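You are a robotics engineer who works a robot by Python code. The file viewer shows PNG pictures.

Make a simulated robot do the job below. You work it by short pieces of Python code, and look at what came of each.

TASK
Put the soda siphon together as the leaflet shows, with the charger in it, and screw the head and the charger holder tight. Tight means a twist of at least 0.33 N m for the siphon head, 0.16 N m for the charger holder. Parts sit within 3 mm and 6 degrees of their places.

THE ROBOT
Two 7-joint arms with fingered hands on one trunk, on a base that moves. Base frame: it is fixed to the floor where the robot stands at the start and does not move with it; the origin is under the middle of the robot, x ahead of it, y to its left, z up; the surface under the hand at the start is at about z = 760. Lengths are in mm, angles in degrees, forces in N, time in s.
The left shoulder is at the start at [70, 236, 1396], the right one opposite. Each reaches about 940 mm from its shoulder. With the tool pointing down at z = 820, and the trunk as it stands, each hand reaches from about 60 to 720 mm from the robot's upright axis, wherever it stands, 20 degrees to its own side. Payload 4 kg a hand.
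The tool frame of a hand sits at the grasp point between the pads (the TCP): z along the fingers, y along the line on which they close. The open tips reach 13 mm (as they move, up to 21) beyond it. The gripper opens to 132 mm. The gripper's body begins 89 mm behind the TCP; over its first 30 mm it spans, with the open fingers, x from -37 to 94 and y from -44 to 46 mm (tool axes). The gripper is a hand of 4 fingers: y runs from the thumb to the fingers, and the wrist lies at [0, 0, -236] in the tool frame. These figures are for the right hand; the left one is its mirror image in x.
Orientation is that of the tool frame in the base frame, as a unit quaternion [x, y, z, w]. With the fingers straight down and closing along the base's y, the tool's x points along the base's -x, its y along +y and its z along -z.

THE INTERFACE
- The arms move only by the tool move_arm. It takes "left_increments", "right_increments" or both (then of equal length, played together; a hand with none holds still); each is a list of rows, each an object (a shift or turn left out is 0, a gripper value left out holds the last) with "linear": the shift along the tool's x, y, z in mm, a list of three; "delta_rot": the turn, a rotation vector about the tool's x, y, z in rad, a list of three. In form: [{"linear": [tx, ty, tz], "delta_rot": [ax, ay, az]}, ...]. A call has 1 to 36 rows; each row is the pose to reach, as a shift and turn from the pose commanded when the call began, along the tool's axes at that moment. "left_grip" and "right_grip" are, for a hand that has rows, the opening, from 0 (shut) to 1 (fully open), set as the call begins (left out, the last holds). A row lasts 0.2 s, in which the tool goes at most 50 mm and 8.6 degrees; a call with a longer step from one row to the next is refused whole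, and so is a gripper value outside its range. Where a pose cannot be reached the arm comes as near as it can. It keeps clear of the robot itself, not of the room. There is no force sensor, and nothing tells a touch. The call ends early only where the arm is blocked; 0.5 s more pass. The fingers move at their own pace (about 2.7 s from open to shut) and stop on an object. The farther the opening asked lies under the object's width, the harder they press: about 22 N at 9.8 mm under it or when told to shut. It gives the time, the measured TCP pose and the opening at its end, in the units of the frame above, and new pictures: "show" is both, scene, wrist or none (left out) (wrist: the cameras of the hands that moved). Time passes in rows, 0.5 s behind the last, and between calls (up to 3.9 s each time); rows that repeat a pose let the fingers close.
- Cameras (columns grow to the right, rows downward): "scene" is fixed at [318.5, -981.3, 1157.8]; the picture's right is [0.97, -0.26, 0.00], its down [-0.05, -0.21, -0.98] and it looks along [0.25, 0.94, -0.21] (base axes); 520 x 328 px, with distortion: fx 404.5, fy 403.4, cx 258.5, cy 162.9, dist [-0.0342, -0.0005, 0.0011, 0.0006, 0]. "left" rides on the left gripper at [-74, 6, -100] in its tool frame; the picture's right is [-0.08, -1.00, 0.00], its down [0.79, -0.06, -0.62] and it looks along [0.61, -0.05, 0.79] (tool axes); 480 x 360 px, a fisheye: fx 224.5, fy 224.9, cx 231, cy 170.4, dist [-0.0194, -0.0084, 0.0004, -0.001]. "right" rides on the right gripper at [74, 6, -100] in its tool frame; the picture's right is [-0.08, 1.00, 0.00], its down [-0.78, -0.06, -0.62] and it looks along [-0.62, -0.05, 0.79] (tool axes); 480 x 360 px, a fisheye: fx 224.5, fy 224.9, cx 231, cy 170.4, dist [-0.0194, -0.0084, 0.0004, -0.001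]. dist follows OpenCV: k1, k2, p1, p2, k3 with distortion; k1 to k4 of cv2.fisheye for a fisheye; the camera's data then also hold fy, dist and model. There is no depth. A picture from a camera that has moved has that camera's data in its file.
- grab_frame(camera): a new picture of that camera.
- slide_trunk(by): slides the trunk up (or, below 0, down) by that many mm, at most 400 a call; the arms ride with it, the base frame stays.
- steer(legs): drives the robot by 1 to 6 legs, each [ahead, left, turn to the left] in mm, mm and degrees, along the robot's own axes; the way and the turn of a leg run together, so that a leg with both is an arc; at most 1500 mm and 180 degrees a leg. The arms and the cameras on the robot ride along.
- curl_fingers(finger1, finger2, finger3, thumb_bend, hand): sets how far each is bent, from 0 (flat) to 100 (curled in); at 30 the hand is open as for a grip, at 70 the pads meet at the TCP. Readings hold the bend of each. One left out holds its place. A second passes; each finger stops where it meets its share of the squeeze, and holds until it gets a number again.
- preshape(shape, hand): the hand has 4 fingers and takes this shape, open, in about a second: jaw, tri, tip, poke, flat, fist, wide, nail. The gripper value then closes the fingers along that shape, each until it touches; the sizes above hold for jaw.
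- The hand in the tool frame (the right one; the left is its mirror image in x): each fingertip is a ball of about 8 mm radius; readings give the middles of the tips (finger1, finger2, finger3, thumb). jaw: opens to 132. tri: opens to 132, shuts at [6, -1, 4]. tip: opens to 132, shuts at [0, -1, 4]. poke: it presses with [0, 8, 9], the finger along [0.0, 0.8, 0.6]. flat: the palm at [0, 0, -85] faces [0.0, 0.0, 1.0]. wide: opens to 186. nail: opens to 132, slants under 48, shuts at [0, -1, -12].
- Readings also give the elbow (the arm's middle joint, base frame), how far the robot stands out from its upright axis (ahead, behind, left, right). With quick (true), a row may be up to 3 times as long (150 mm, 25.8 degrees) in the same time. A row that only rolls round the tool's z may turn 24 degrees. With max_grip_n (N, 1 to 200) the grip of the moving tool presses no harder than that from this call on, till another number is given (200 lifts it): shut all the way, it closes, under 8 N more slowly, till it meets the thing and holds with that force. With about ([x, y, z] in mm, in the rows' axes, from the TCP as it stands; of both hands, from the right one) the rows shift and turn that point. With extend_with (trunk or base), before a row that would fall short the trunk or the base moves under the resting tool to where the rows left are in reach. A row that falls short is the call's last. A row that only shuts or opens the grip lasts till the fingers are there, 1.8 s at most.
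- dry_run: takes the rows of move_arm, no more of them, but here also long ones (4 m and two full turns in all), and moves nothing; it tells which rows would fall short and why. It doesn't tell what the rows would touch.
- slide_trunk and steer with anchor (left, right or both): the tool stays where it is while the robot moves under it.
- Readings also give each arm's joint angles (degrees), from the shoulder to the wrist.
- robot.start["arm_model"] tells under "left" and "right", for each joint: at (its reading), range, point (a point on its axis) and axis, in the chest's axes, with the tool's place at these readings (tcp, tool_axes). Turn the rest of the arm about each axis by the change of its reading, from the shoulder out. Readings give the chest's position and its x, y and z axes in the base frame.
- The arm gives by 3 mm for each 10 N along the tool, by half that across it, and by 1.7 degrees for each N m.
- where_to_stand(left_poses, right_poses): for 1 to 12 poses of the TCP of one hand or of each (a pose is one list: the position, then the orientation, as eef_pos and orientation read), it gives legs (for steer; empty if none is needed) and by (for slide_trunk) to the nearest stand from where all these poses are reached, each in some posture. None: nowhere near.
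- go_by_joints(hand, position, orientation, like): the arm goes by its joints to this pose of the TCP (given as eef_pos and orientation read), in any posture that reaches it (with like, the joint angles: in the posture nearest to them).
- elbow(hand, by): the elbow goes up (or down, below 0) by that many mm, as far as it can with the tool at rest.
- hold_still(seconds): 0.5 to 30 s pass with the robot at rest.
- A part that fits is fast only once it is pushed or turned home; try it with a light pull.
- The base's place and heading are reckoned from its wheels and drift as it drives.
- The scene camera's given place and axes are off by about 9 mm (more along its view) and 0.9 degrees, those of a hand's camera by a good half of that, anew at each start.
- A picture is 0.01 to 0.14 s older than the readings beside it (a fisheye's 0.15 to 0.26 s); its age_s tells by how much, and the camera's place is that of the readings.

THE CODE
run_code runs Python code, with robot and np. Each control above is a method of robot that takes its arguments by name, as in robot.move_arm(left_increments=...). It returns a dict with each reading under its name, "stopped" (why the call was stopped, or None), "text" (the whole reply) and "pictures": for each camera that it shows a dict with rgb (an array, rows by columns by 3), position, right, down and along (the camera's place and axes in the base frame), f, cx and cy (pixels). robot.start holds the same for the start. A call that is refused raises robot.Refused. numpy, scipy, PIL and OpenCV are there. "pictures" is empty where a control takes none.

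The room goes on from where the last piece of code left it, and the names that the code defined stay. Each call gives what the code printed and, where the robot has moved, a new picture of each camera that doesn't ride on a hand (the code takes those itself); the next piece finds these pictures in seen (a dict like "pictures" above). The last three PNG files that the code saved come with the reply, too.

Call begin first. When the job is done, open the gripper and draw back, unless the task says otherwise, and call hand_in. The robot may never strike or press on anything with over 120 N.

Request:
begin()

```text
The code runs in /workdir/runs/start0.
clock: 0.0
left_eef_pos: [239.9, 748.9, 1104.2]
left_orientation: [-0.001, 1.0, -0.001, -0.001]
left_width: 131.9
left_shape: jaw
left_bend: [30.0, 30.0, 30.0, 30.0]
left_fingertips: [[-23.1, 74.1, 5.3], [0.0, 73.9, 5.0], [22.8, 74.3, 5.0], [0.1, -76.4, 3.8]]
left_joint angles: [31.4, 113.0, -57.9, 82.7, -68.1, 22.3, 160.4]
left_elbow: [27.9, 565.7, 1498.6]
right_eef_pos: [482.0, 53.8, 1073.2]
right_orientation: [0.0, 1.0, -0.001, -0.002]
right_width: 131.9
right_shape: jaw
right_bend: [30.0, 30.0, 30.0, 30.0]
right_fingertips: [[23.2, 74.3, 4.5], [-0.1, 74.3, 4.8], [-23.2, 74.0, 4.7], [-0.9, -74.9, 3.8]]
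right_joint angles: [102.5, 2.0, -107.1, 91.4, -73.0, 12.0, 89.4]
right_elbow: [411.7, -217.4, 1464.5]
trunk travel left (down, up): [-875.0, 65.0]
robot x, y, heading: [0.6, 2.8, 0.1]
stands out: [522.0, 288.0, 833.0, 298.0]
chest position: [3.8, 3.3, 1395.9]
chest axes: [[1.0, 0.0, -0.0026], [0.0, 1.0, -0.0027], [0.0026, 0.0027, 1.0]]
at 0 s; pictures: scene
```

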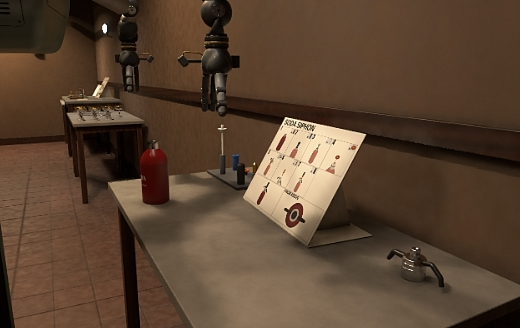

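```python
from PIL import Image
import cv2, json
print(robot.start.keys())
print(robot.start['arm_model'])
def save(p,name,s=2):
    im=Image.fromarray(p['rgb']); im=im.resize((int(im.width*s),int(im.height*s)),Image.LANCZOS); im.save(name)
P={}
for c in ['scene','left','right']:
    r=robot.grab_frame(camera=c)
    P[c]=r['pictures'][c]
    print({k:v for k,v in P[c].items() if k!='rgb'})
    save(P[c],c+'.png',3 if c=='scene' else 2)
print(r['text'])
```

```text
dict_keys(['stopped', 'text', 'clock', 'left_eef_pos', 'left_orientation', 'left_width', 'left_shape', 'left_bend', 'left_fingertips', 'left_joint angles', 'left_elbow', 'right_eef_pos', 'right_orientation', 'right_width', 'right_shape', 'right_bend', 'right_fingertips', 'right_joint angles', 'right_elbow', 'trunk travel left (down, up)', 'robot x, y, heading', 'stands out', 'chest position', 'chest axes', 'pictures', 'arm_model'])
{'left': {'at': [31.37, 112.98, -57.86, 82.66, -68.12, 22.32, 160.36], 'range': [[-66.0, 170.0], [-23.0, 147.0], [-147.0, 147.0], [2.0, 144.0], [-84.0, 84.0], [-115.0, 115.0], [-172.0, 172.0]], 'point': [[66.4, 158.5, 0.9], [66.4, 231.8, 1.1], [45.1, 327.6, 36.0], [22.5, 561.7, 105.4], [244.7, 714.1, 22.3], [234.9, 742.4, -50.3], [235.2, 742.6, -105.2]], 'axis': [[0.0, -1.0, -0.0027], [0.8525, -0.0014, 0.5227], [0.2041, -0.9197, -0.3353], [-0.4659, 0.21, -0.8596], [0.3125, -0.8698, -0.3819], [-0.9418, -0.3361, -0.0051], [-0.004, -0.0039, 1.0]], 'slides': [False, False, False, False, False, False, False], 'tcp': [235.9, 743.3, -286.6], 'tool_axes': [[-1.0, -0.0001, -0.004], [-0.0001, 1.0, 0.0039], [0.004, 0.0039, -1.0]]}, 'right': {'at': [102.46, 1.98, -107.07, 91.39, -73.0, 11.97, 89.35], 'range': [[-66.0, 170.0], [-23.0, 147.0], [-147.0, 147.0], [2.0, 144.0], [-84.0, 84.0], [-115.0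, 115.0], [-172.0, 172.0]], 'point': [[66.4, -166.0, 0.0], [66.4, -239.3, -0.2], [168.1, -242.9, 22.5], [408.2, -221.4, 66.8], [459.3, 46.2, -5.5], [475.8, 46.3, -82.2], [476.0, 46.5, -137.2]], 'axis': [[0.0, -1.0, -0.0027], [0.2182, 0.0026, -0.9759], [0.9753, -0.0351, 0.218], [-0.1987, 0.2909, 0.9359], [0.9774, -0.0119, 0.2112], [0.0114, 0.9999, 0.004], [0.004, 0.0039, -1.0]], 'slides': [False, False, False, False, False, False, False], 'tcp': [476.8, 47.3, -318.6], 'tool_axes': [[-1.0, 0.0001, -0.004], [0.0, 1.0, 0.0039], [0.004, 0.0039, -1.0]]}}
{'position': array([ 318.5, -981.3, 1157.8]), 'right': array([ 0.9664, -0.2569,  0.    ]), 'down': array([-0.0547, -0.2057, -0.9771]), 'along': array([ 0.251 ,  0.9443, -0.2128]), 'f': 404.5, 'cx': 258.5, 'cy': 162.9, 'fy': 403.4, 'dist': array([-0.0342, -0.0005,  0.0011,  0.0006,  0.    ]), 'model': 'radial', 'age_s': 0.108}
{'position': array([ 314.6,  755. , 1202.7]), 'right': array([ 7.73e-02, -9.97e-01, -3.00e-04]), 'down': array([-0.7845, -0.061 ,  0.6171]), 'along': array([-0.6153, -0.0475, -0.7869]), 'f': 224.5, 'cx': 231.0, 'cy': 170.4, 'fy': 224.9, 'dist': array([-0.0194, -0.0084,  0.0004, -0.001 ]), 'model': 'fisheye', 'age_s': 0.23}
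{'position': array([ 409.2,   59.2, 1174.4]), 'right': array([0.0775, 0.997 , 0.0011]), 'down': array([ 0.786 , -0.0617,  0.6152]), 'along': array([ 0.6134, -0.0468, -0.7884]), 'f': 224.5, 'cx': 231.0, 'cy': 170.4, 'fy': 224.9, 'dist': array([-0.0194, -0.0084,  0.0004, -0.001 ]), 'model': 'fisheye', 'age_s': 0.226}
taken
at 0 s; pictures: scene.png, left.png, right.png
```

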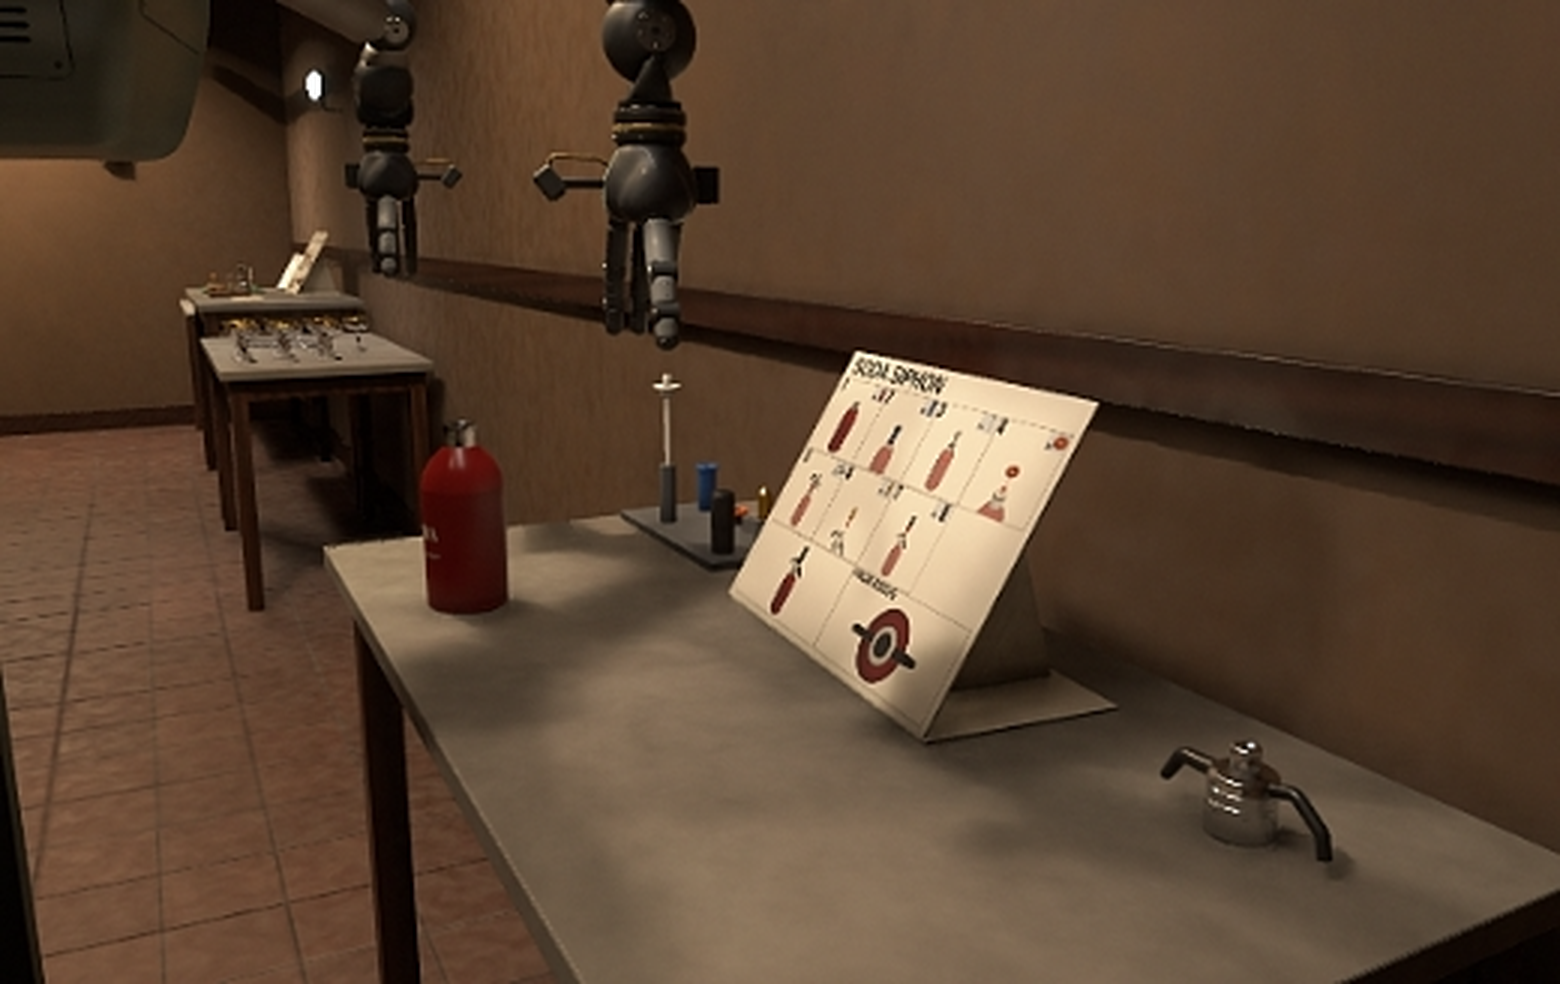

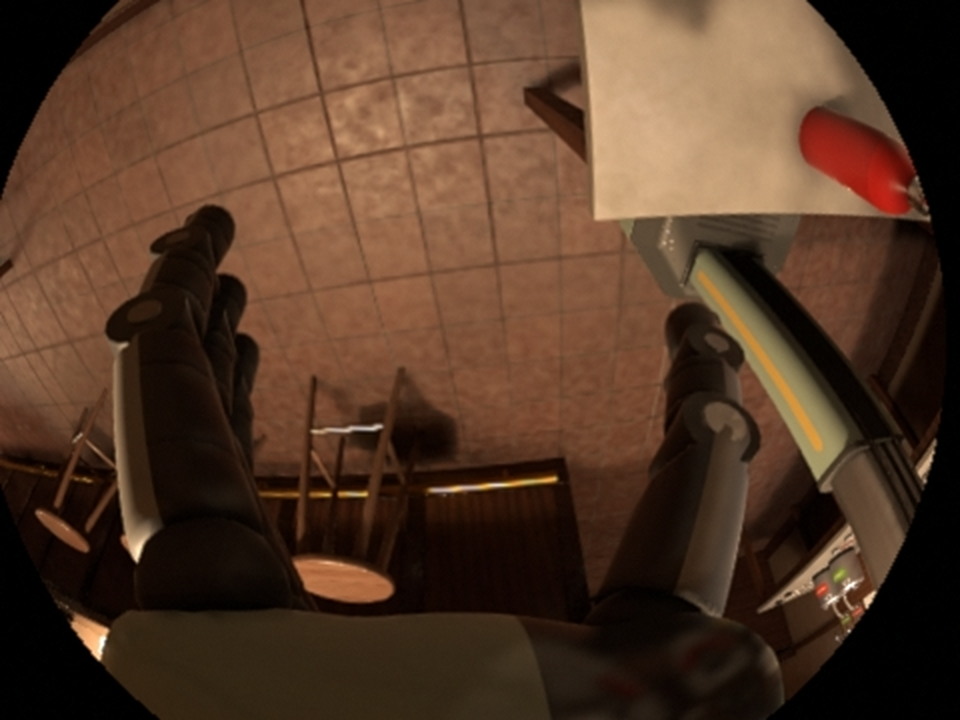

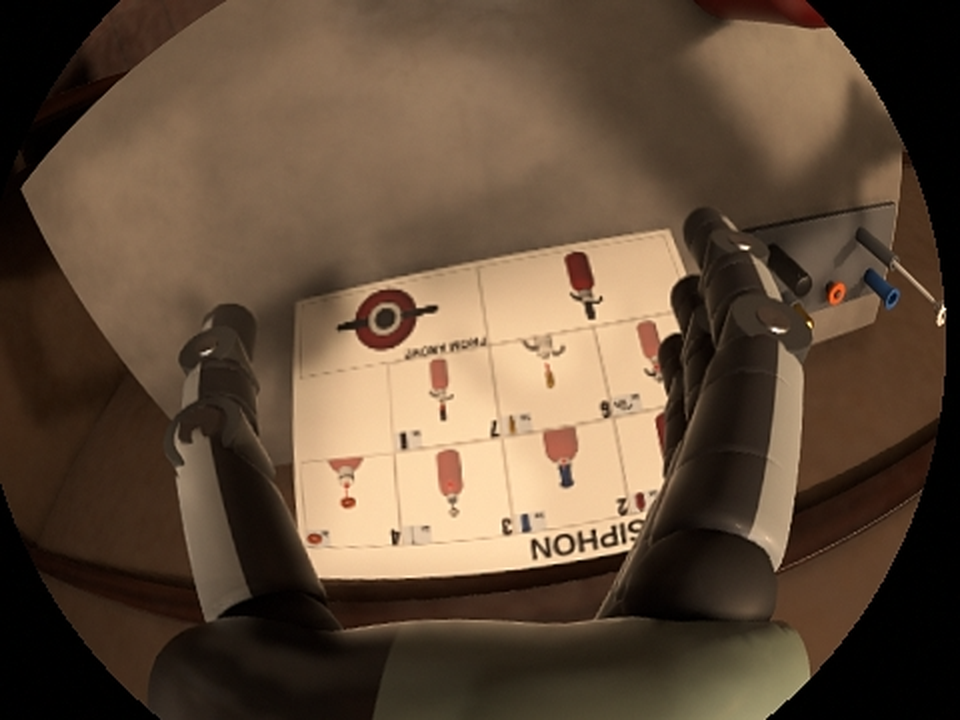

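```python
from scipy.spatial.transform import Rotation as Rot, Slerp
np.set_printoptions(precision=1,suppress=True,linewidth=160)
ST=dict(robot.start)
def upd(r):
    for k,v in r.items():
        if k not in('pictures',): ST[k]=v
    return r
def ray(p,u,v):
    K=np.array([[p['f'],0,p['cx']],[0,p['fy'],p['cy']],[0,0,1.]])
    pt=np.array([[[u,v]]],float)
    if p['model']=='fisheye':
        x=(u-p['cx'])/p['f'];y=(v-p['cy'])/p['fy'];td=np.hypot(x,y);th=td;k=p['dist']
        for i in range(20): th=td/(1+k[0]*th**2+k[1]*th**4+k[2]*th**6+k[3]*th**8)
        d=np.array([np.sin(th)*x/max(td,1e-9),np.sin(th)*y/max(td,1e-9),np.cos(th)])
    else:
        q=cv2.undistortPoints(pt,K,np.array(p['dist']))[0,0]; d=np.array([q[0],q[1],1.])
    w=d[0]*np.array(p['right'])+d[1]*np.array(p['down'])+d[2]*np.array(p['along'])
    return np.array(p['position'],float),w/np.linalg.norm(w)
def proj(p,X):
    X=np.atleast_2d(np.array(X,float))-p['position']
    c=np.stack([X@p['right'],X@p['down'],X@p['along']],1)
    if p['model']=='fisheye':
        r=np.hypot(c[:,0],c[:,1]);th=np.arctan2(r,c[:,2]);k=p['dist']
        td=th*(1+k[0]*th**2+k[1]*th**4+k[2]*th**6+k[3]*th**8)
        s=td/np.maximum(r,1e-9)
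        return np.stack([p['cx']+p['f']*c[:,0]*s,p['cy']+p['fy']*c[:,1]*s],1)
    x=c[:,0]/c[:,2];y=c[:,1]/c[:,2];k1,k2,p1,p2,k3=p['dist'];r2=x*x+y*y
    f=1+k1*r2+k2*r2**2+k3*r2**3
    xd=x*f+2*p1*x*y+p2*(r2+2*x*x);yd=y*f+p1*(r2+2*y*y)+2*p2*x*y
    return np.stack([p['cx']+p['f']*xd,p['cy']+p['fy']*yd],1)
def onz(p,u,v,z):
    o,d=ray(p,u,v); return o+d*(z-o[2])/d[2]
def tri(*obs):
    A=np.zeros((3,3));b=np.zeros(3);L=[]
    for p,u,v in obs:
        o,d=ray(p,u,v);M=np.eye(3)-np.outer(d,d);A+=M;b+=M@o;L.append((o,M))
    X=np.linalg.solve(A,b)
    return X,np.array([np.linalg.norm(M@(X-o)) for o,M in L])
S=P['scene']
for n,(u,v) in dict(bottle=(468,600),head=(1240,832),leafL=(730,594),leafR=(925,738),tubebase=(668,518),blue=(707,508),holder=(722,550),tabFL=(325,548),tabBR=(1555,858),tray=(715,570),tray2=(622,515)).items():
    print(n,onz(S,u/3,v/3,760))
R_=P['right']
for n,(u,v) in dict(leafL=(670,230),leafR=(297,300),tube=(862,236),blue=(872,277),holder=(775,252),gask=(836,294),corner=(22,188)).items():
    print(n,onz(R_,u/2,v/2,760))
print(tri((S,855/3,352/3),(R_,320,280)))
print(tri((S,1098/3,402/3),(R_,150,290)))
```

```text
bottle [319. 320. 760.]
head [ 810.2 -344.8  760. ]
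leafL [599. 269. 760.]
leafR [ 663.1 -145.8  760. ]
tubebase [594.5 637.3 760. ]
blue [659.1 683.1 760. ]
holder [630.3 452.2 760. ]
tabFL [147.  590.1 760. ]
tabBR [ 986.1 -431.1  760. ]
tray [603.  366.3 760. ]
tray2 [535.2 671.5 760. ]
leafL [599.1 268.7 760. ]
leafR [ 657.7 -149.6  760. ]
tube [592.2 599.4 760. ]
blue [658.4 662.3 760. ]
holder [624.4 427.3 760. ]
gask [688.5 580.6 760. ]
corner [ 410.2 -564.4  760. ]
(array([ 708.9,  164.8, 1044. ]), array([10.3, 10.3]))
(array([ 808.4, -130.6, 1023.1]), array([1.5, 1.5]))
at 0 s; pictures: none, as the robot has not moved
```

```python
def meas(h):
    return np.array(ST[h+'_eef_pos'],float),Rot.from_quat(ST[h+'_orientation']).as_matrix()
CMD={h:meas(h) for h in('left','right')}
def sync(h): CMD[h]=meas(h)
def rv(v): return Rot.from_rotvec(np.array(v,float)).as_matrix()
def Rz(a): return rv([0,0,np.radians(a)])
def Ry(a): return rv([0,np.radians(a),0])
def Rx(a): return rv([np.radians(a),0,0])
DOWN=np.diag([-1.,1,-1])
def q(R): return [float(x) for x in Rot.from_matrix(R).as_quat()]
def interp(p0,R0,p1,R1,v=40,w=7.5,nmin=1):
    d=Rot.from_matrix(R0.T@R1).as_rotvec()
    n=int(max(nmin,np.ceil(np.linalg.norm(p1-p0)/v),np.ceil(np.degrees(np.linalg.norm(d))/w)))
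    return [(p0+(p1-p0)*i/n,R0@rv(d*i/n)) for i in range(1,n+1)]
def rows_of(h,poses):
    p0,R0=CMD[h]
    return [dict(linear=[float(x) for x in R0.T@(p-p0)],delta_rot=[float(x) for x in Rot.from_matrix(R0.T@R).as_rotvec()]) for p,R in poses]
def rep(h):
    p,R=meas(h);pc,Rc=CMD[h]
    return f"{h} pos {p} err {p-pc} roterr {np.degrees(Rot.from_matrix(R@Rc.T).as_rotvec())} w {ST[h+'_width']} j {np.array(ST[h+'_joint angles'])}"
def play(h,poses,grip=None,quiet=False,**kw):
    r=None
    i=0
    while i<len(poses):
        # chunk: max 36 rows and < 170 deg from the start pose
        R0=CMD[h][1];j=i
        while j<len(poses) and j-i<36 and np.linalg.norm(Rot.from_matrix(R0.T@poses[j][1]).as_rotvec())<2.9: j+=1
        ch=poses[i:j];i=j
        a={h+'_increments':rows_of(h,ch)}
        if grip is not None: a[h+'_grip']=float(grip)
        r=upd(robot.move_arm(**a,**kw))
        CMD[h]=(np.array(ch[-1][0],float),ch[-1][1])
        if r['stopped']:
            print('STOPPED',r['stopped']);print(rep(h));sync(h);return r
    if not quiet: print(rep(h))
    return r
def mv(h,p=None,R=None,v=40,w=7.5,grip=None,d=None,nmin=1,**kw):
    p0,R0=CMD[h]
    p=p0.copy() if p is None else np.array(p,float)
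    if d is not None: p=p+np.array(d,float)
    R=R0 if R is None else R
    return play(h,interp(p0,R0,p,R,v,w,nmin),grip,**kw)
def dry(h,p,R):
    p0,R0=CMD[h]
    ps=interp(p0,R0,np.array(p,float),R,100,20)
    return robot.dry_run(**{h+'_increments':rows_of(h,ps)})['text']
def pic(c,name=None,s=2,rot=False):
    p=robot.grab_frame(camera=c)['pictures'][c]
    if name:
        im=Image.fromarray(p['rgb']); im=im.resize((int(im.width*s),int(im.height*s)),Image.LANCZOS)
        if rot: im=im.rotate(180)
        im.save(name)
    return p
def rectify(p,O,ex,ey,xr,yr,s=2):
    xs=np.arange(xr[0],xr[1],1/s);ys=np.arange(yr[0],yr[1],1/s)
    X,Y=np.meshgrid(xs,ys)
    pts=np.array(O)+X.reshape(-1,1)*np.array(ex)+Y.reshape(-1,1)*np.array(ey)
    uv=proj(p,pts).astype(np.float32)
    return cv2.remap(p['rgb'],uv[:,0].reshape(X.shape),uv[:,1].reshape(X.shape),cv2.INTER_CUBIC)
def campose(h,c,R):
    return np.array(c,float)-R@np.array([74 if h=='right' else -74,6,-100.])
Rl=Rz(8)@Ry(-45)@DOWN
print(Rl)
n=np.array([-0.87,-0.13,0.47])
t=campose('right',np.array([700,70,900])+n*250,Rl);print(t)
print(dry('right',t,Rl))
```

```text
[[-0.7 -0.1  0.7]
 [-0.1  1.   0.1]
 [-0.7  0.  -0.7]]
[605.2  48.7 999.1]
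every row is in reach
right fingertips at the last pose, as now bent (base frame): [[582.0, 118.0, 981.0], [598.0, 121.0, 998.0], [614.0, 123.0, 1014.0], [618.0, -27.0, 998.0]]
at 0 s; pictures: scene
```

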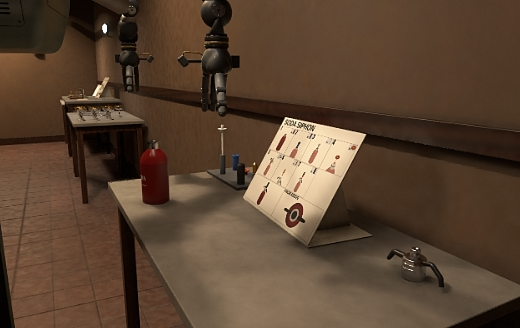

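```python
mv('right',t,Rl)
L1=pic('right','r.png',2.5,rot=True)
```

```text
right pos [ 604.4   46.9 1000.2] err [-0.8 -1.8  1.1] roterr [ 0.2 -0.1  0. ] w 131.9 j [  97.    -0.7 -127.6   96.9  -49.8  -42.4   87.4]
at 2 s; pictures: scene, r.png
```

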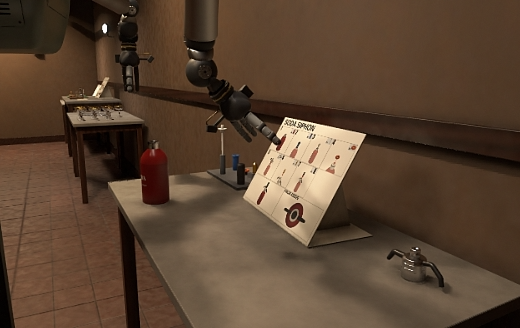

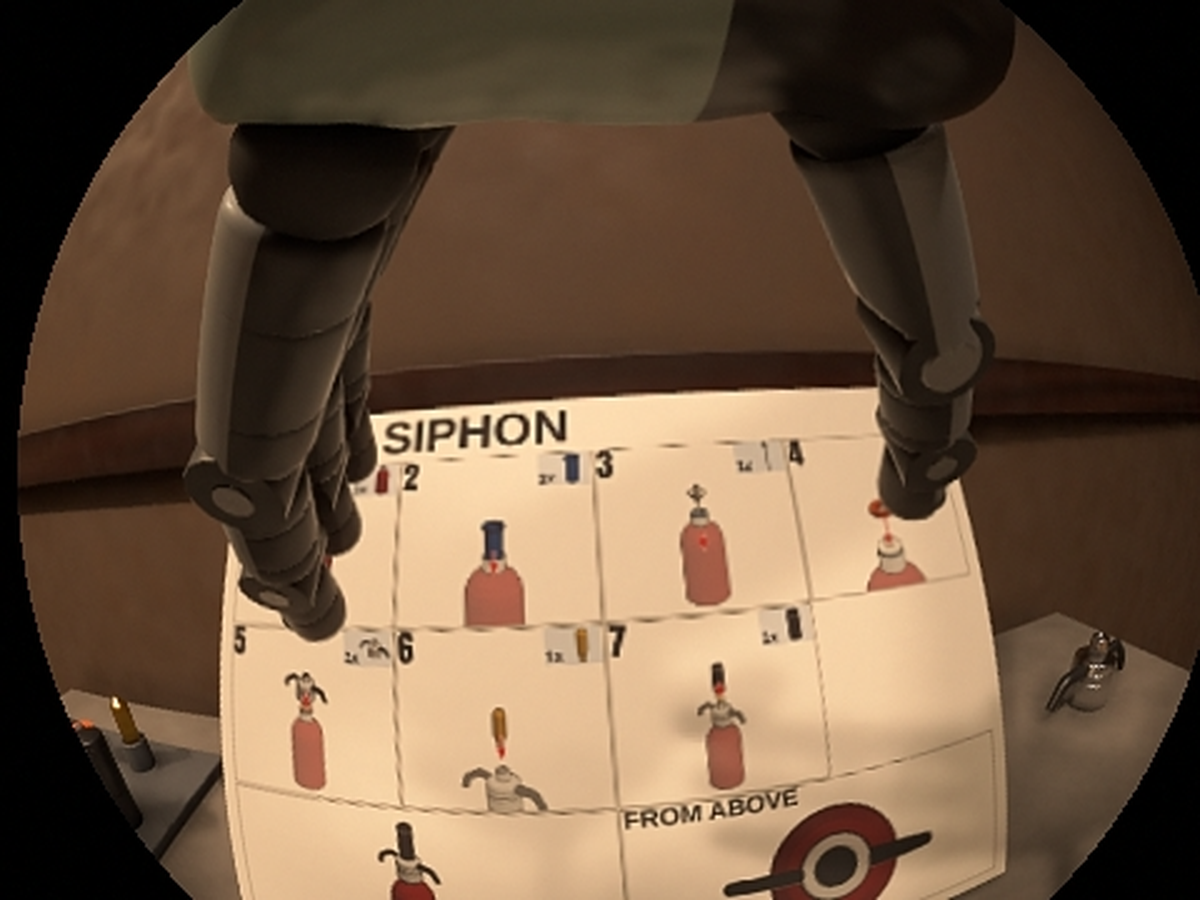

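```python
def ur(u,v,s=2.5): return (479.5-u/s+0.0,359.5-v/s)
pts=[]
for a,b in [((513,535),(595,452)),((501,437),(604,621)),((394,452),(813,600)),((492,345),(620,812)),((387,364),(829,777))]:
    X,e=tri((P['right'],a[0]/2,a[1]/2),(L1,*ur(*b)));print(X,e);pts.append(X)
pts+= [np.array([599,269,760.]),np.array([660,-148,760.])]
pts=np.array(pts);c=pts.mean(0);U,s_,Vt=np.linalg.svd(pts-c);nL=Vt[2]*np.sign(Vt[2][2]);print(c,nL*100,(pts-c)@nL)
exL=np.cross([0,0,1],nL);exL/=np.linalg.norm(exL);eyL=np.cross(exL,nL);print(exL*100,eyL*100)
cL=c
Image.fromarray(rectify(L1,cL,exL,eyL,(-280,240),(-180,180),2.5)).save('rect.png')
```

```text
[762.7  74.6 995.2] [1.3 1.3]
[712.2  68.6 924.6] [1.3 1.3]
[725.2 -28.  925.2] [1.1 1.1]
[678.5  64.9 839.9] [2.9 2.9]
[682.7 -33.3 851.9] [0.6 0.6]
[688.6  38.3 865.3] [-87.  -11.5  47.9] [-6.4  4.4  4.5 -6.4  6.9  1.1 -4.2]
[ 13.1 -99.1   0. ] [-47.5  -6.3 -87.8]
at 2 s; pictures: rect.png
```

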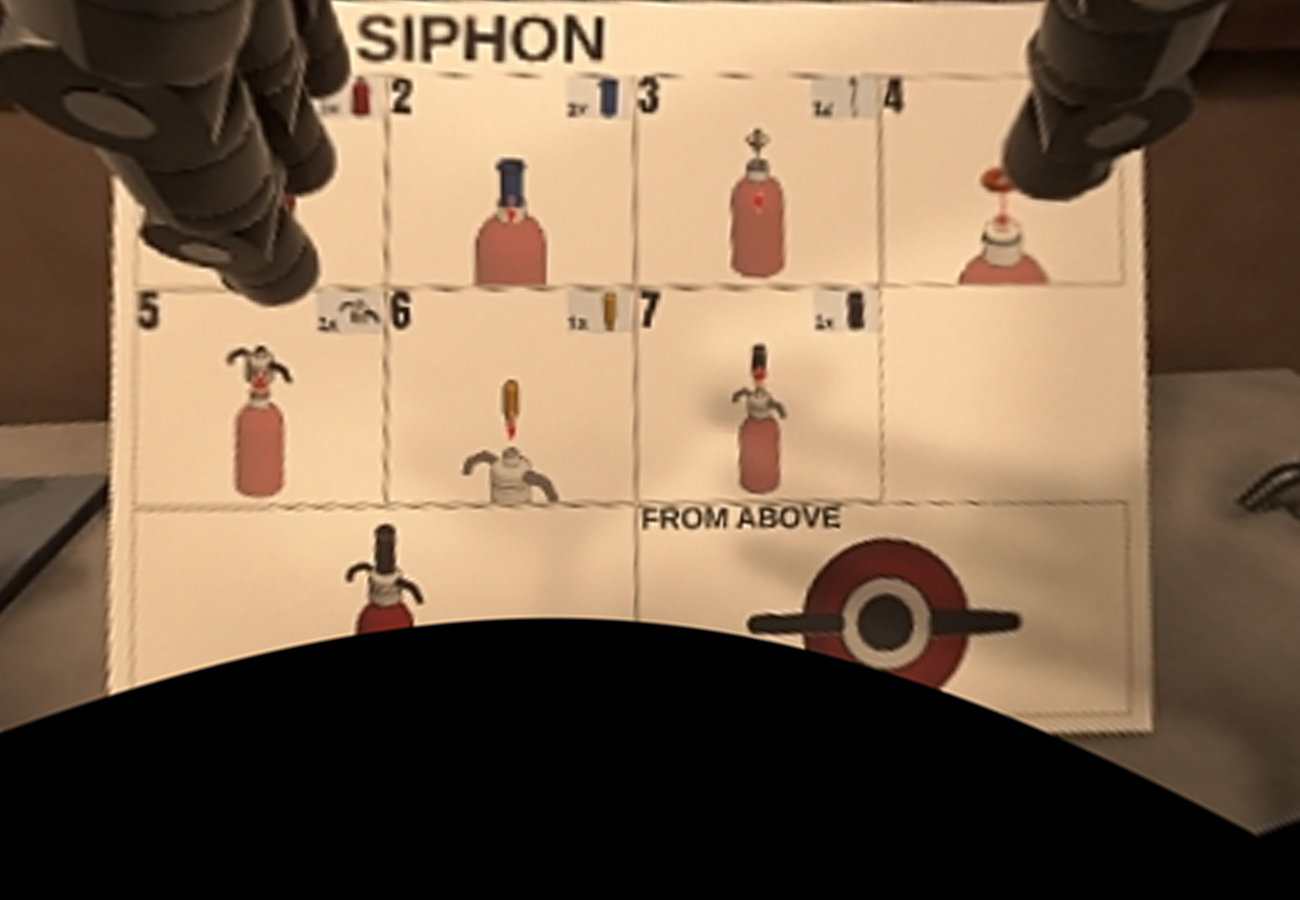

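```python
Rl2=Rz(7.5)@Ry(-40)@DOWN
ims=[]
for (a,b,xr,yr) in [(-130,-100,(-240,-20),(-185,30)),(70,-100,(-30,190),(-185,30)),(-100,10,(-240,-20),(-70,145))]:
    t=campose('right',cL+exL*a+eyL*b+nL*190,Rl2);print(t,(t-cL)@nL)
    mv('right',t,Rl2)
    p=pic('right'); Image.fromarray(rectify(p,cL,exL,eyL,xr,yr,4.5)).save(f'l{len(ims)}.png');ims.append(p)
```

```text
[ 674.5  161.5 1015. ] 69.9105729142395
right pos [ 674.1  160.5 1012.4] err [-0.4 -1.  -2.6] roterr [ 0.2 -0.2  0.1] w 131.9 j [  88.2  -14.4 -115.6   60.9  -52.2  -27.4   67.9]
[ 700.6  -36.8 1015. ] 69.9105729142396
right pos [ 699.   -39.1 1014.4] err [-1.6 -2.3 -0.6] roterr [ 0.3 -0.2  0.3] w 131.9 j [  95.1   15.  -122.    87.4  -40.8  -29.9   60.9]
[626.2 124.9 918.5] 69.91057291423957
right pos [626.1 123.  918.2] err [-0.1 -1.9 -0.3] roterr [ 0.1 -0.1  0.1] w 131.9 j [  79.5   -9.3 -120.2   68.8  -46.1  -38.1   68.7]
at 7 s; pictures: scene, l0.png, l1.png, l2.png
```

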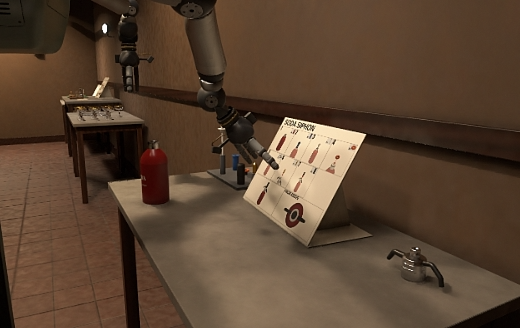

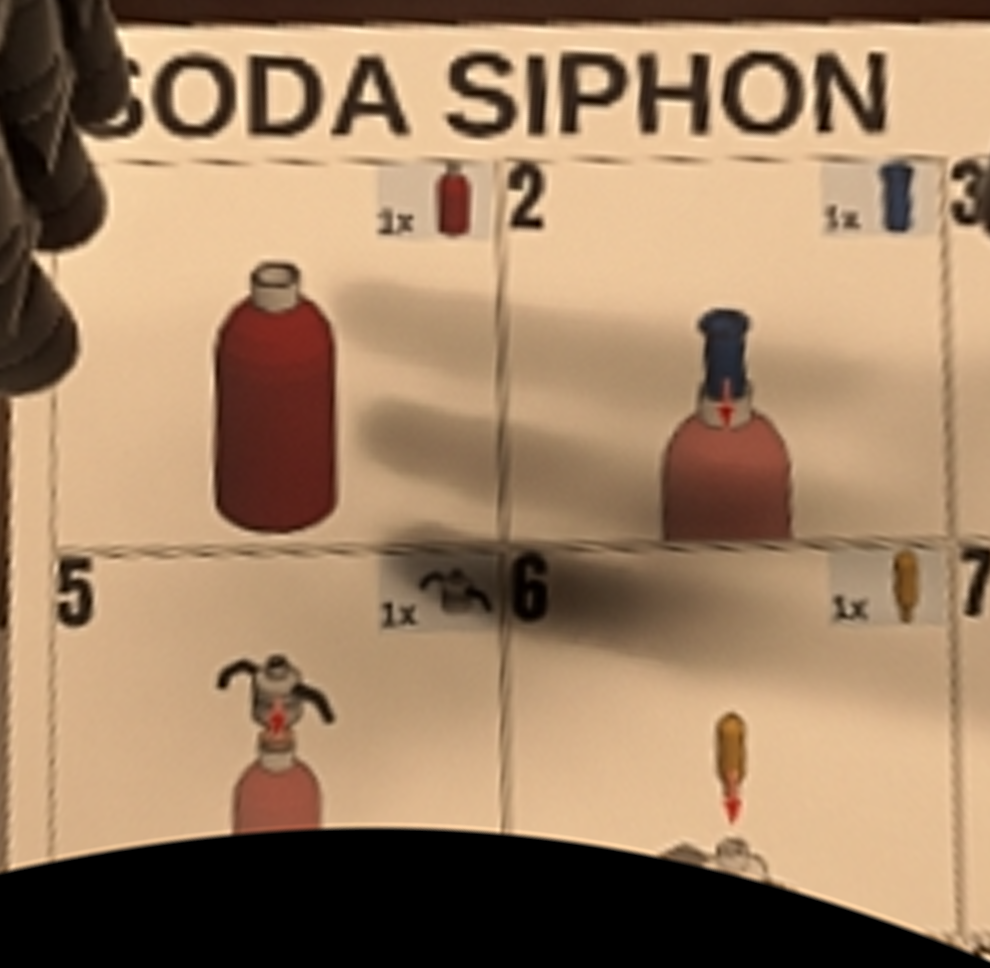

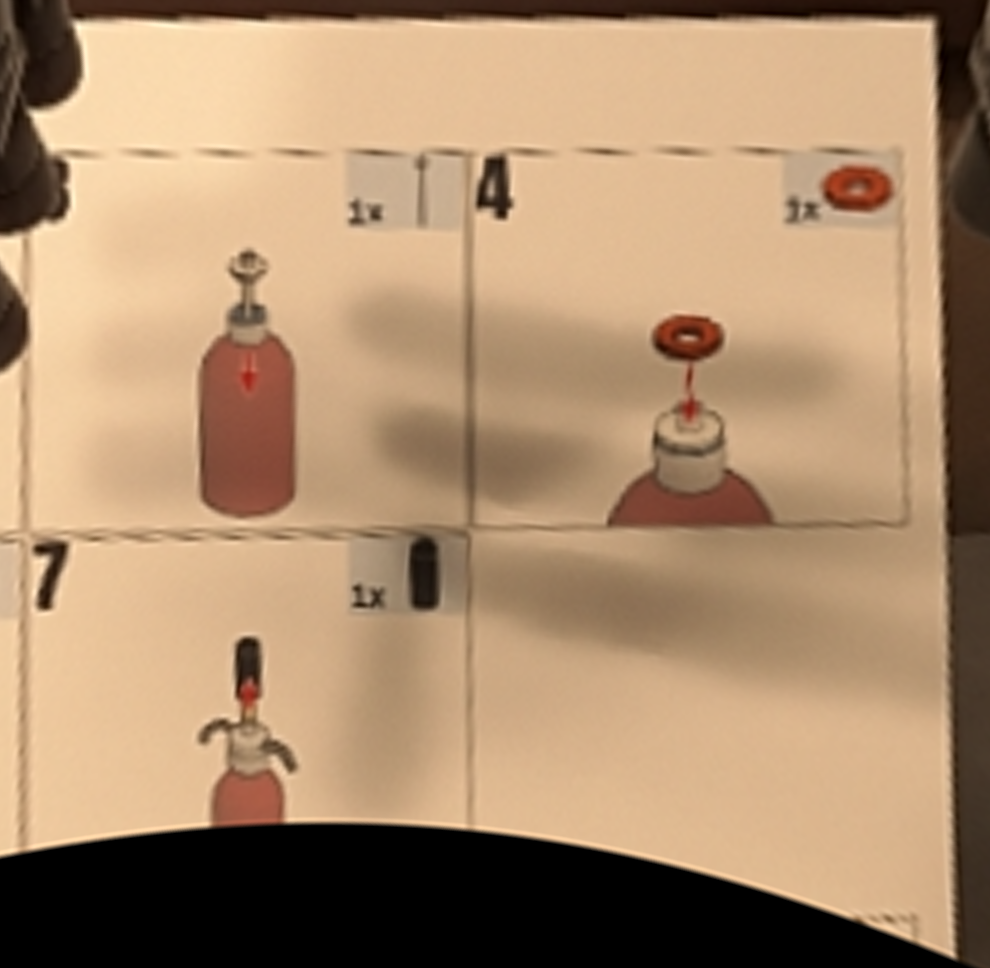

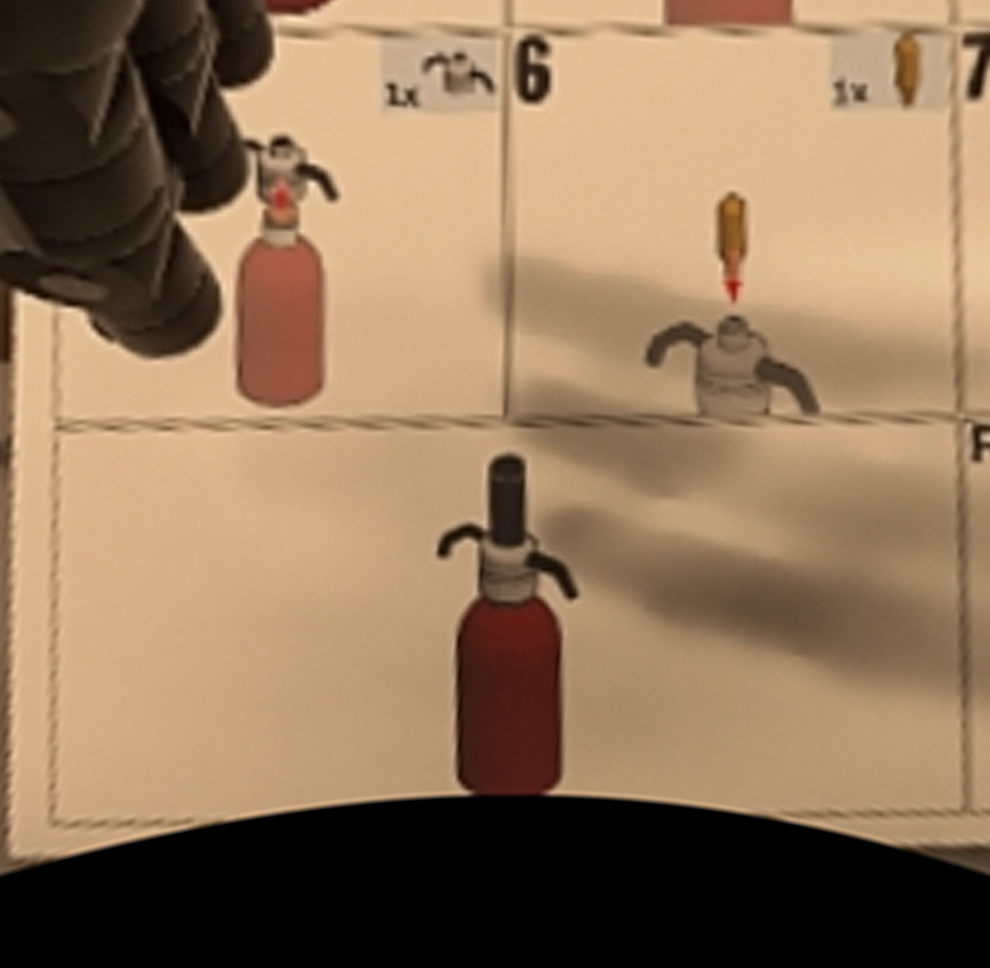

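```python
mv('right',[480,-100,1100],DOWN)
def height(p,u,v,xy):
    o,d=ray(p,u,v);t=(np.array(xy)-o[:2])@d[:2]/(d[:2]@d[:2]);return o+d*t
print('tube top',tri((S,667/3,383/3),(P['right'],942/2,315/2)))
print('tube sock top',tri((S,668/3,466/3),(P['right'],893/2,262/2)))
print('blue top',tri((S,707/3,465/3),(P['right'],890/2,297/2)))
print('holder top',tri((S,723/3,492/3),(P['right'],801/2,283/2)))
print('gask',tri((S,740/3,512/3),(P['right'],836/2,294/2)))
print('bottle top',height(S,459/3,423/3,(319,320)))
print('leg',tri((S,380/3,640/3),(P['left'],583/2,140/2)))
print('leg foot',onz(P['left'],530/2,97/2,0),'base',onz(P['left'],622/2,222/2,250),onz(P['left'],675/2,295/2,250),'corner',onz(P['left'],596/2,219/2,760), 'bottle',onz(P['left'],822/2,140/2,760))
```

```text
right pos [ 479.5 -103.8 1101.3] err [-0.5 -3.8  1.3] roterr [ 0.3 -0.2  0.2] w 131.9 j [ 111.5   26.  -114.1  111.4  -69.4   12.5   83.5]
tube top (array([583.4, 562.6, 958. ]), array([0.4, 0.4]))
tube sock top (array([585.2, 578.4, 845.2]), array([0.6, 0.6]))
blue top (array([646.1, 622.7, 834.5]), array([1.6, 1.6]))
holder top (array([620.1, 406.6, 843.5]), array([2.5, 2.5]))
gask (array([676. , 554.1, 781.8]), array([1.8, 1.8]))
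bottle top [320.  320.  954.8]
leg (array([206.7, 590.1, 631.9]), array([1.5, 1.5]))
leg foot [189.5 568.3   0. ] base [-44.4 346.6 250. ] [-228.6  134.1  250. ] corner [147.  596.2 760. ] bottle [314.6 311.7 760. ]
at 10 s; pictures: scene
```

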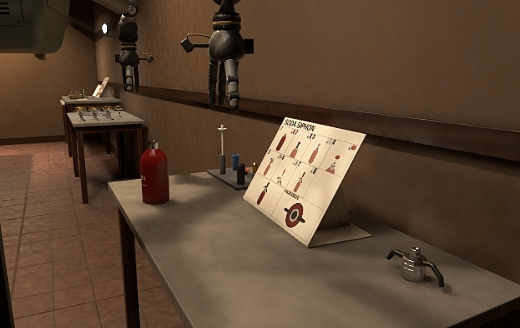

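```python
def Rd(yaw): return Rz(yaw)@DOWN
def go(h,p=None,R=None,fix=True,**kw):
    # free-air move, judged from the measured pose
    pt=np.array(CMD[h][0] if p is None else p,float)+np.array(kw.pop('d',[0,0,0]),float);Rt=CMD[h][1] if R is None else R
    sync(h); r=mv(h,pt,Rt,quiet=True,**kw)
    if r['stopped']: return r
    pm,Rm=meas(h)
    if fix and (np.linalg.norm(pm-pt)>1.0 or np.degrees(np.linalg.norm(Rot.from_matrix(Rm@Rt.T).as_rotvec()))>0.35):
        sync(h); r=mv(h,pt,Rt,quiet=True)
    print(rep(h));return r
go('left',[330,640,1150],Rd(-90),fix=False)
Rv=Rz(10)@Ry(-20)@Rd(-179)
print(dry('left',[520,560,1060],Rv))
```

```text
left pos [ 330.1  642.1 1149.2] err [ 0.1  2.1 -0.8] roterr [-0.  -0.2 -0.2] w 131.9 j [ 13.9 117.4 -32.7  99.4 -68.7  23.4  92.5]
every row is in reach
left fingertips at the last pose, as now bent (base frame): [[513.0, 483.0, 1050.0], [535.0, 487.0, 1058.0], [556.0, 491.0, 1066.0], [506.0, 634.0, 1058.0]]
at 13 s; pictures: scene
```

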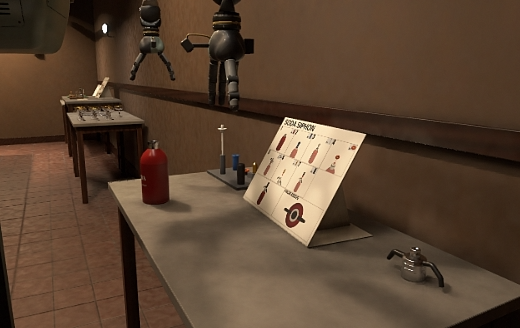

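```python
Rv=Rz(10)@Ry(-5)@Rd(-179)
go('left',[530,560,1040],Rv)
T1=pic('left','t1.png',2.5,rot=True)
go('left',[560,470,1030],Rv)
T2=pic('left','t2.png',2.5,rot=True)
```

```text
left pos [ 528.4  558.2 1042.2] err [-1.6 -1.8  2.2] roterr [0.1 0.1 0. ] w 131.9 j [-48.8 127.6   8.8  85.7 -40.4  23.5  39.8]
left pos [ 560.7  470.2 1027.7] err [ 0.7  0.2 -2.3] roterr [-0.2  0.2 -0.3] w 132.0 j [-55.4 134.2  17.2  89.5 -40.   19.8  50.4]
at 19 s; pictures: scene, t1.png, t2.png
```

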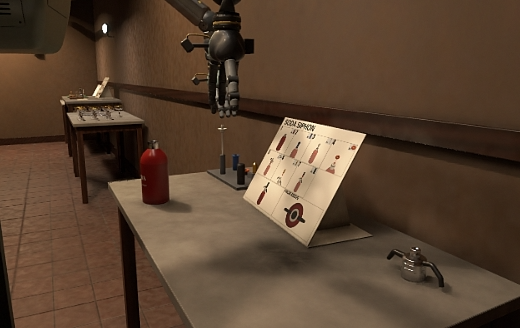

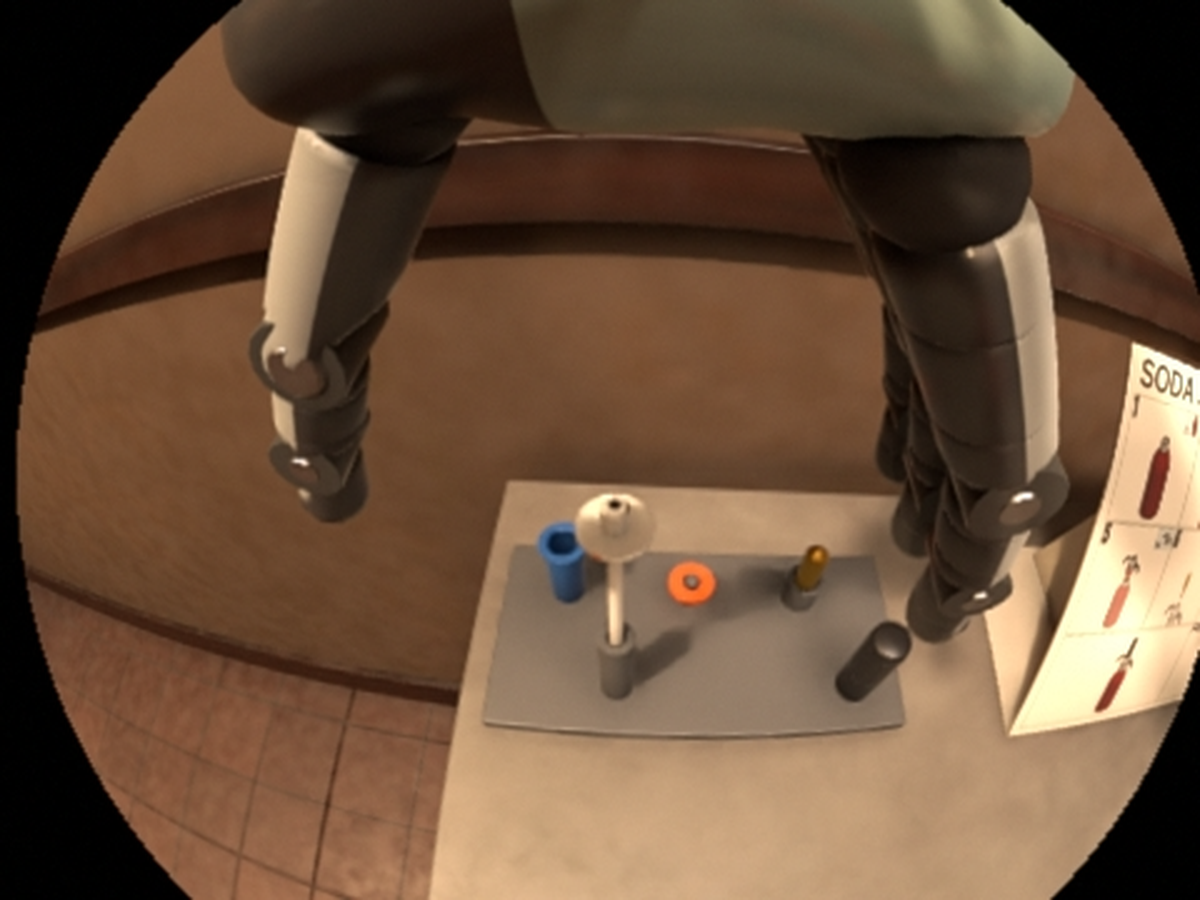

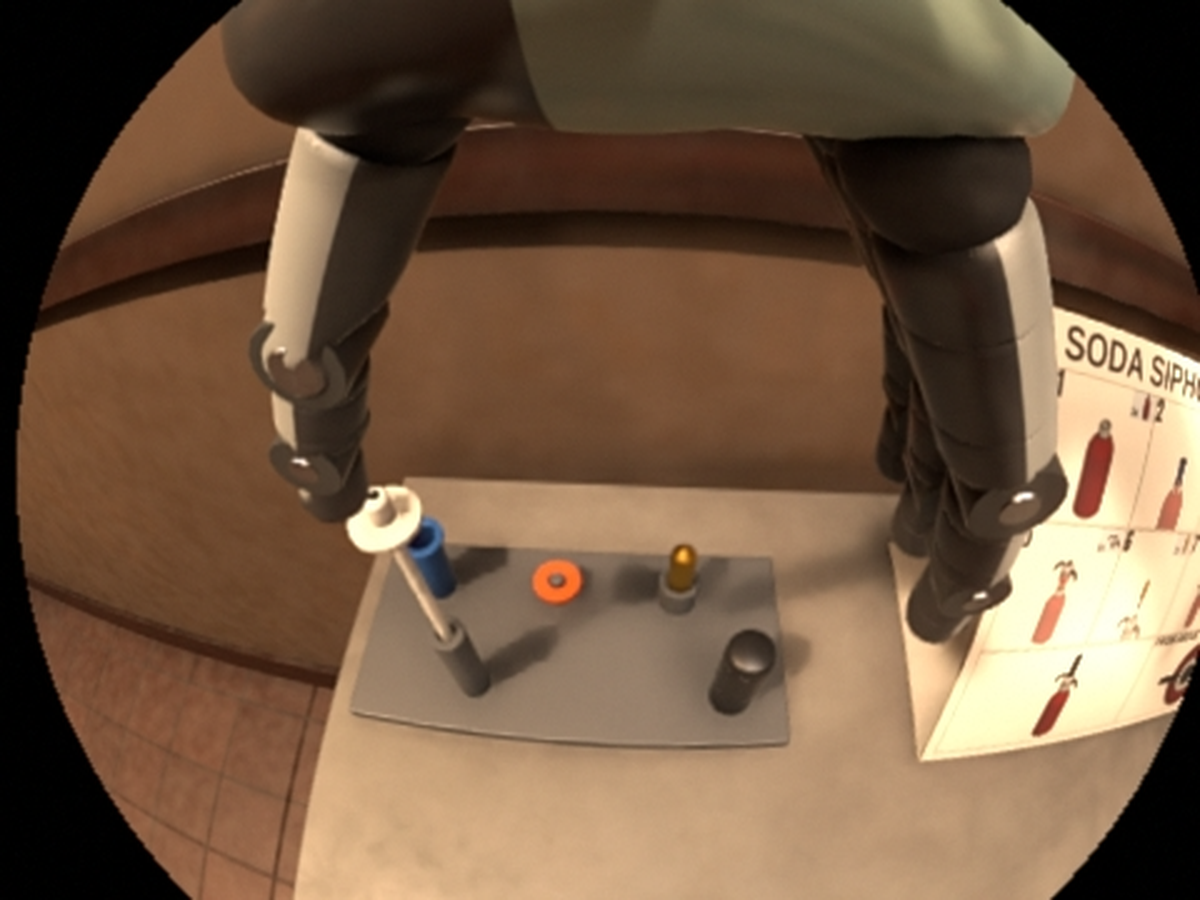

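```python
for n,a,b in [('gask',(691,582),(557,581)),('tubetop',(616,505),(371,497)),('charger top',(817,553),(684,553)),('holder top',(890,641),(752,652)),('blue',(562,542),(422,534)),('trayFL',(484,722),(352,711)),('trayFR',(904,724),(789,743)),('tabBL',(506,481),(405,478)),('leaf',(1011,735),(922,760))]:
    print(n,*tri((T1,*ur(*a)),(T2,*ur(*b))))
go('left',[480,420,1110],Rd(-170),fix=False)
r=upd(robot.steer(legs=[[0,150,0]]));print(r['text']);sync('left');sync('right')
```

```text
gask [667.5 542.8 795.4] [1.5 1.5]
tubetop [581.2 574.3 970.7] [1.5 1.5]
charger top [685.6 461.9 835.4] [1.5 1.5]
holder top [621.  412.  847.1] [1. 1.]
blue [654.  632.7 830. ] [0.4 0.4]
trayFL [534.3 653.9 766.9] [0.6 0.6]
trayFR [595.3 368.3 779.1] [1. 1.]
tabBL [754.6 730.1 752.9] [1.7 1.7]
leaf [591.  275.6 787.5] [0.6 0.6]
left pos [ 478.   422.4 1110.2] err [-2.   2.4  0.2] roterr [-0.1 -0.5  0.2] w 132.0 j [-35.1 130.7  14.2 109.9 -52.4  20.8  55.3]
clock: 22.1
left_eef_pos: [480.0, 575.5, 1109.1]
left_orientation: [0.996, 0.086, 0.004, 0.001]
left_width: 132.0
left_shape: jaw
left_bend: [30.0, 30.0, 30.0, 30.0]
left_fingertips: [[-23.1, 74.1, 5.3], [0.0, 73.9, 5.0], [22.8, 74.3, 5.0], [0.1, -76.4, 3.8]]
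left_joint angles: [-35.0, 130.6, 14.2, 110.0, -52.5, 20.8, 55.3]
left_elbow: [231.9, 647.5, 1567.7]
right_eef_pos: [479.5, 51.5, 1100.6]
right_orientation: [0.002, 1.0, -0.001, 0.0]
right_width: 131.9
right_shape: jaw
right_bend: [30.0, 30.0, 30.0, 30.0]
right_fingertips: [[23.2, 74.3, 4.5], [-0.1, 74.3, 4.8], [-23.2, 74.0, 4.7], [-0.9, -74.9, 3.8]]
right_joint angles: [111.6, 25.6, -114.0, 111.4, -69.7, 12.6, 83.8]
right_elbow: [377.0, -204.2, 1504.1]
trunk travel left (down, up): [-874.0, 66.0]
robot x, y, heading: [5.9, 151.3, 0.0]
stands out: [531.0, 288.0, 581.0, 430.0]
chest position: [6.3, 157.7, 1393.8]
chest axes: [[1.0, -0.0042, -0.0035], [0.0041, 1.0, -0.0021], [0.0035, 0.002, 1.0]]
at 22 s; pictures: scene
```

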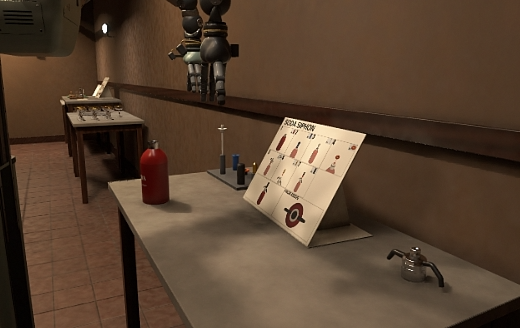

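```python
def orange(p):
    im=p['rgb'].astype(float);r,g,b=im[...,0],im[...,1],im[...,2]
    m=((r>150)&(r>1.9*g)&(g>1.5*b)&(g>45)).astype(np.uint8)
    n,lab,st,ce=cv2.connectedComponentsWithStats(m)
    if n<2: return None
    i=1+np.argmax(st[1:,4]);mm=(lab==i).astype(np.uint8)
    cs,_=cv2.findContours(mm,cv2.RETR_EXTERNAL,cv2.CHAIN_APPROX_NONE);f=np.zeros_like(mm);cv2.drawContours(f,cs,-1,1,-1)
    ys,xs=np.nonzero(f);return np.array([xs.mean(),ys.mean(),len(xs)])
mv('left',[560,540,1040],Rd(-170))
np.set_printoptions(precision=2)
base=None
for i in range(6):
    mv('left',d=[0,8*(-1)**i,0],quiet=True);r=mv('left',d=[0,-8*(-1)**i,0],quiet=True)
    p=pic('left');pm,Rm=meas('left')
    g=cv2.cvtColor(p['rgb'],cv2.COLOR_RGB2GRAY).astype(np.float32)[20:160,150:330]
    if base is None: base=g
    print(pm-CMD['left'][0],np.degrees(Rot.from_matrix(Rm@CMD['left'][1].T).as_rotvec()),orange(p),np.round(cv2.phaseCorrelate(base,g,cv2.createHanningWindow(g.shape[::-1],cv2.CV_32F))[0],2),Rm.T@(p['position']-pm),ST['chest position'],ST['left_orientation'])
```

```text
left pos [ 560.1  540.  1039.2] err [ 0.1  0.  -0.8] roterr [0.1 0.  0.1] w 132.0 j [-56.8 141.6  22.9  93.1 -44.   23.1  59.2]
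[-0.6 -0.9  0.6] [0.11 0.01 0.1 ] [217.97 128.33 269.  ] [ 0. -0.] [-71.4    4.45 -99.72] [5.6, 156.0, 1394.6] [0.996, 0.088, 0.0, -0.001]
[ 0.3  1.1 -2.4] [0.11 0.01 0.1 ] [217.12 128.25 263.  ] [-0.58 -0.13] [ -72.76    5.22 -102.02] [5.6, 156.1, 1394.6] [0.996, 0.088, 0.0, -0.001]
[ 0.3  1.6 -0.6] [0.11 0.01 0.1 ] [216.36 127.97 259.  ] [-1.68 -0.52] [ -72.72    6.14 -100.23] [5.6, 155.0, 1394.3] [0.996, 0.088, 0.0, -0.001]
[-0.5  0.  -0.5] [-0.  -0.   0.1] [217.19 128.1  267.  ] [-0.65 -0.49] [-71.67   4.91 -99.9 ] [5.5, 155.4, 1394.3] [0.996, 0.088, 0.0, 0.0]
[ 0.1 -1.9 -0.3] [0.11 0.01 0.1 ] [217.14 127.8  271.  ] [-0.94 -0.87] [-73.18   4.74 -99.42] [5.6, 154.9, 1394.3] [0.996, 0.088, 0.0, -0.001]
[ 0.2 -0.8  0.8] [-0.  -0.   0.1] [219.49 128.14 269.  ] [ 2.59 -0.24] [-73.84   4.52 -99.7 ] [5.6, 155.5, 1394.3] [0.996, 0.088, 0.0, 0.0]
at 33 s; pictures: scene
```

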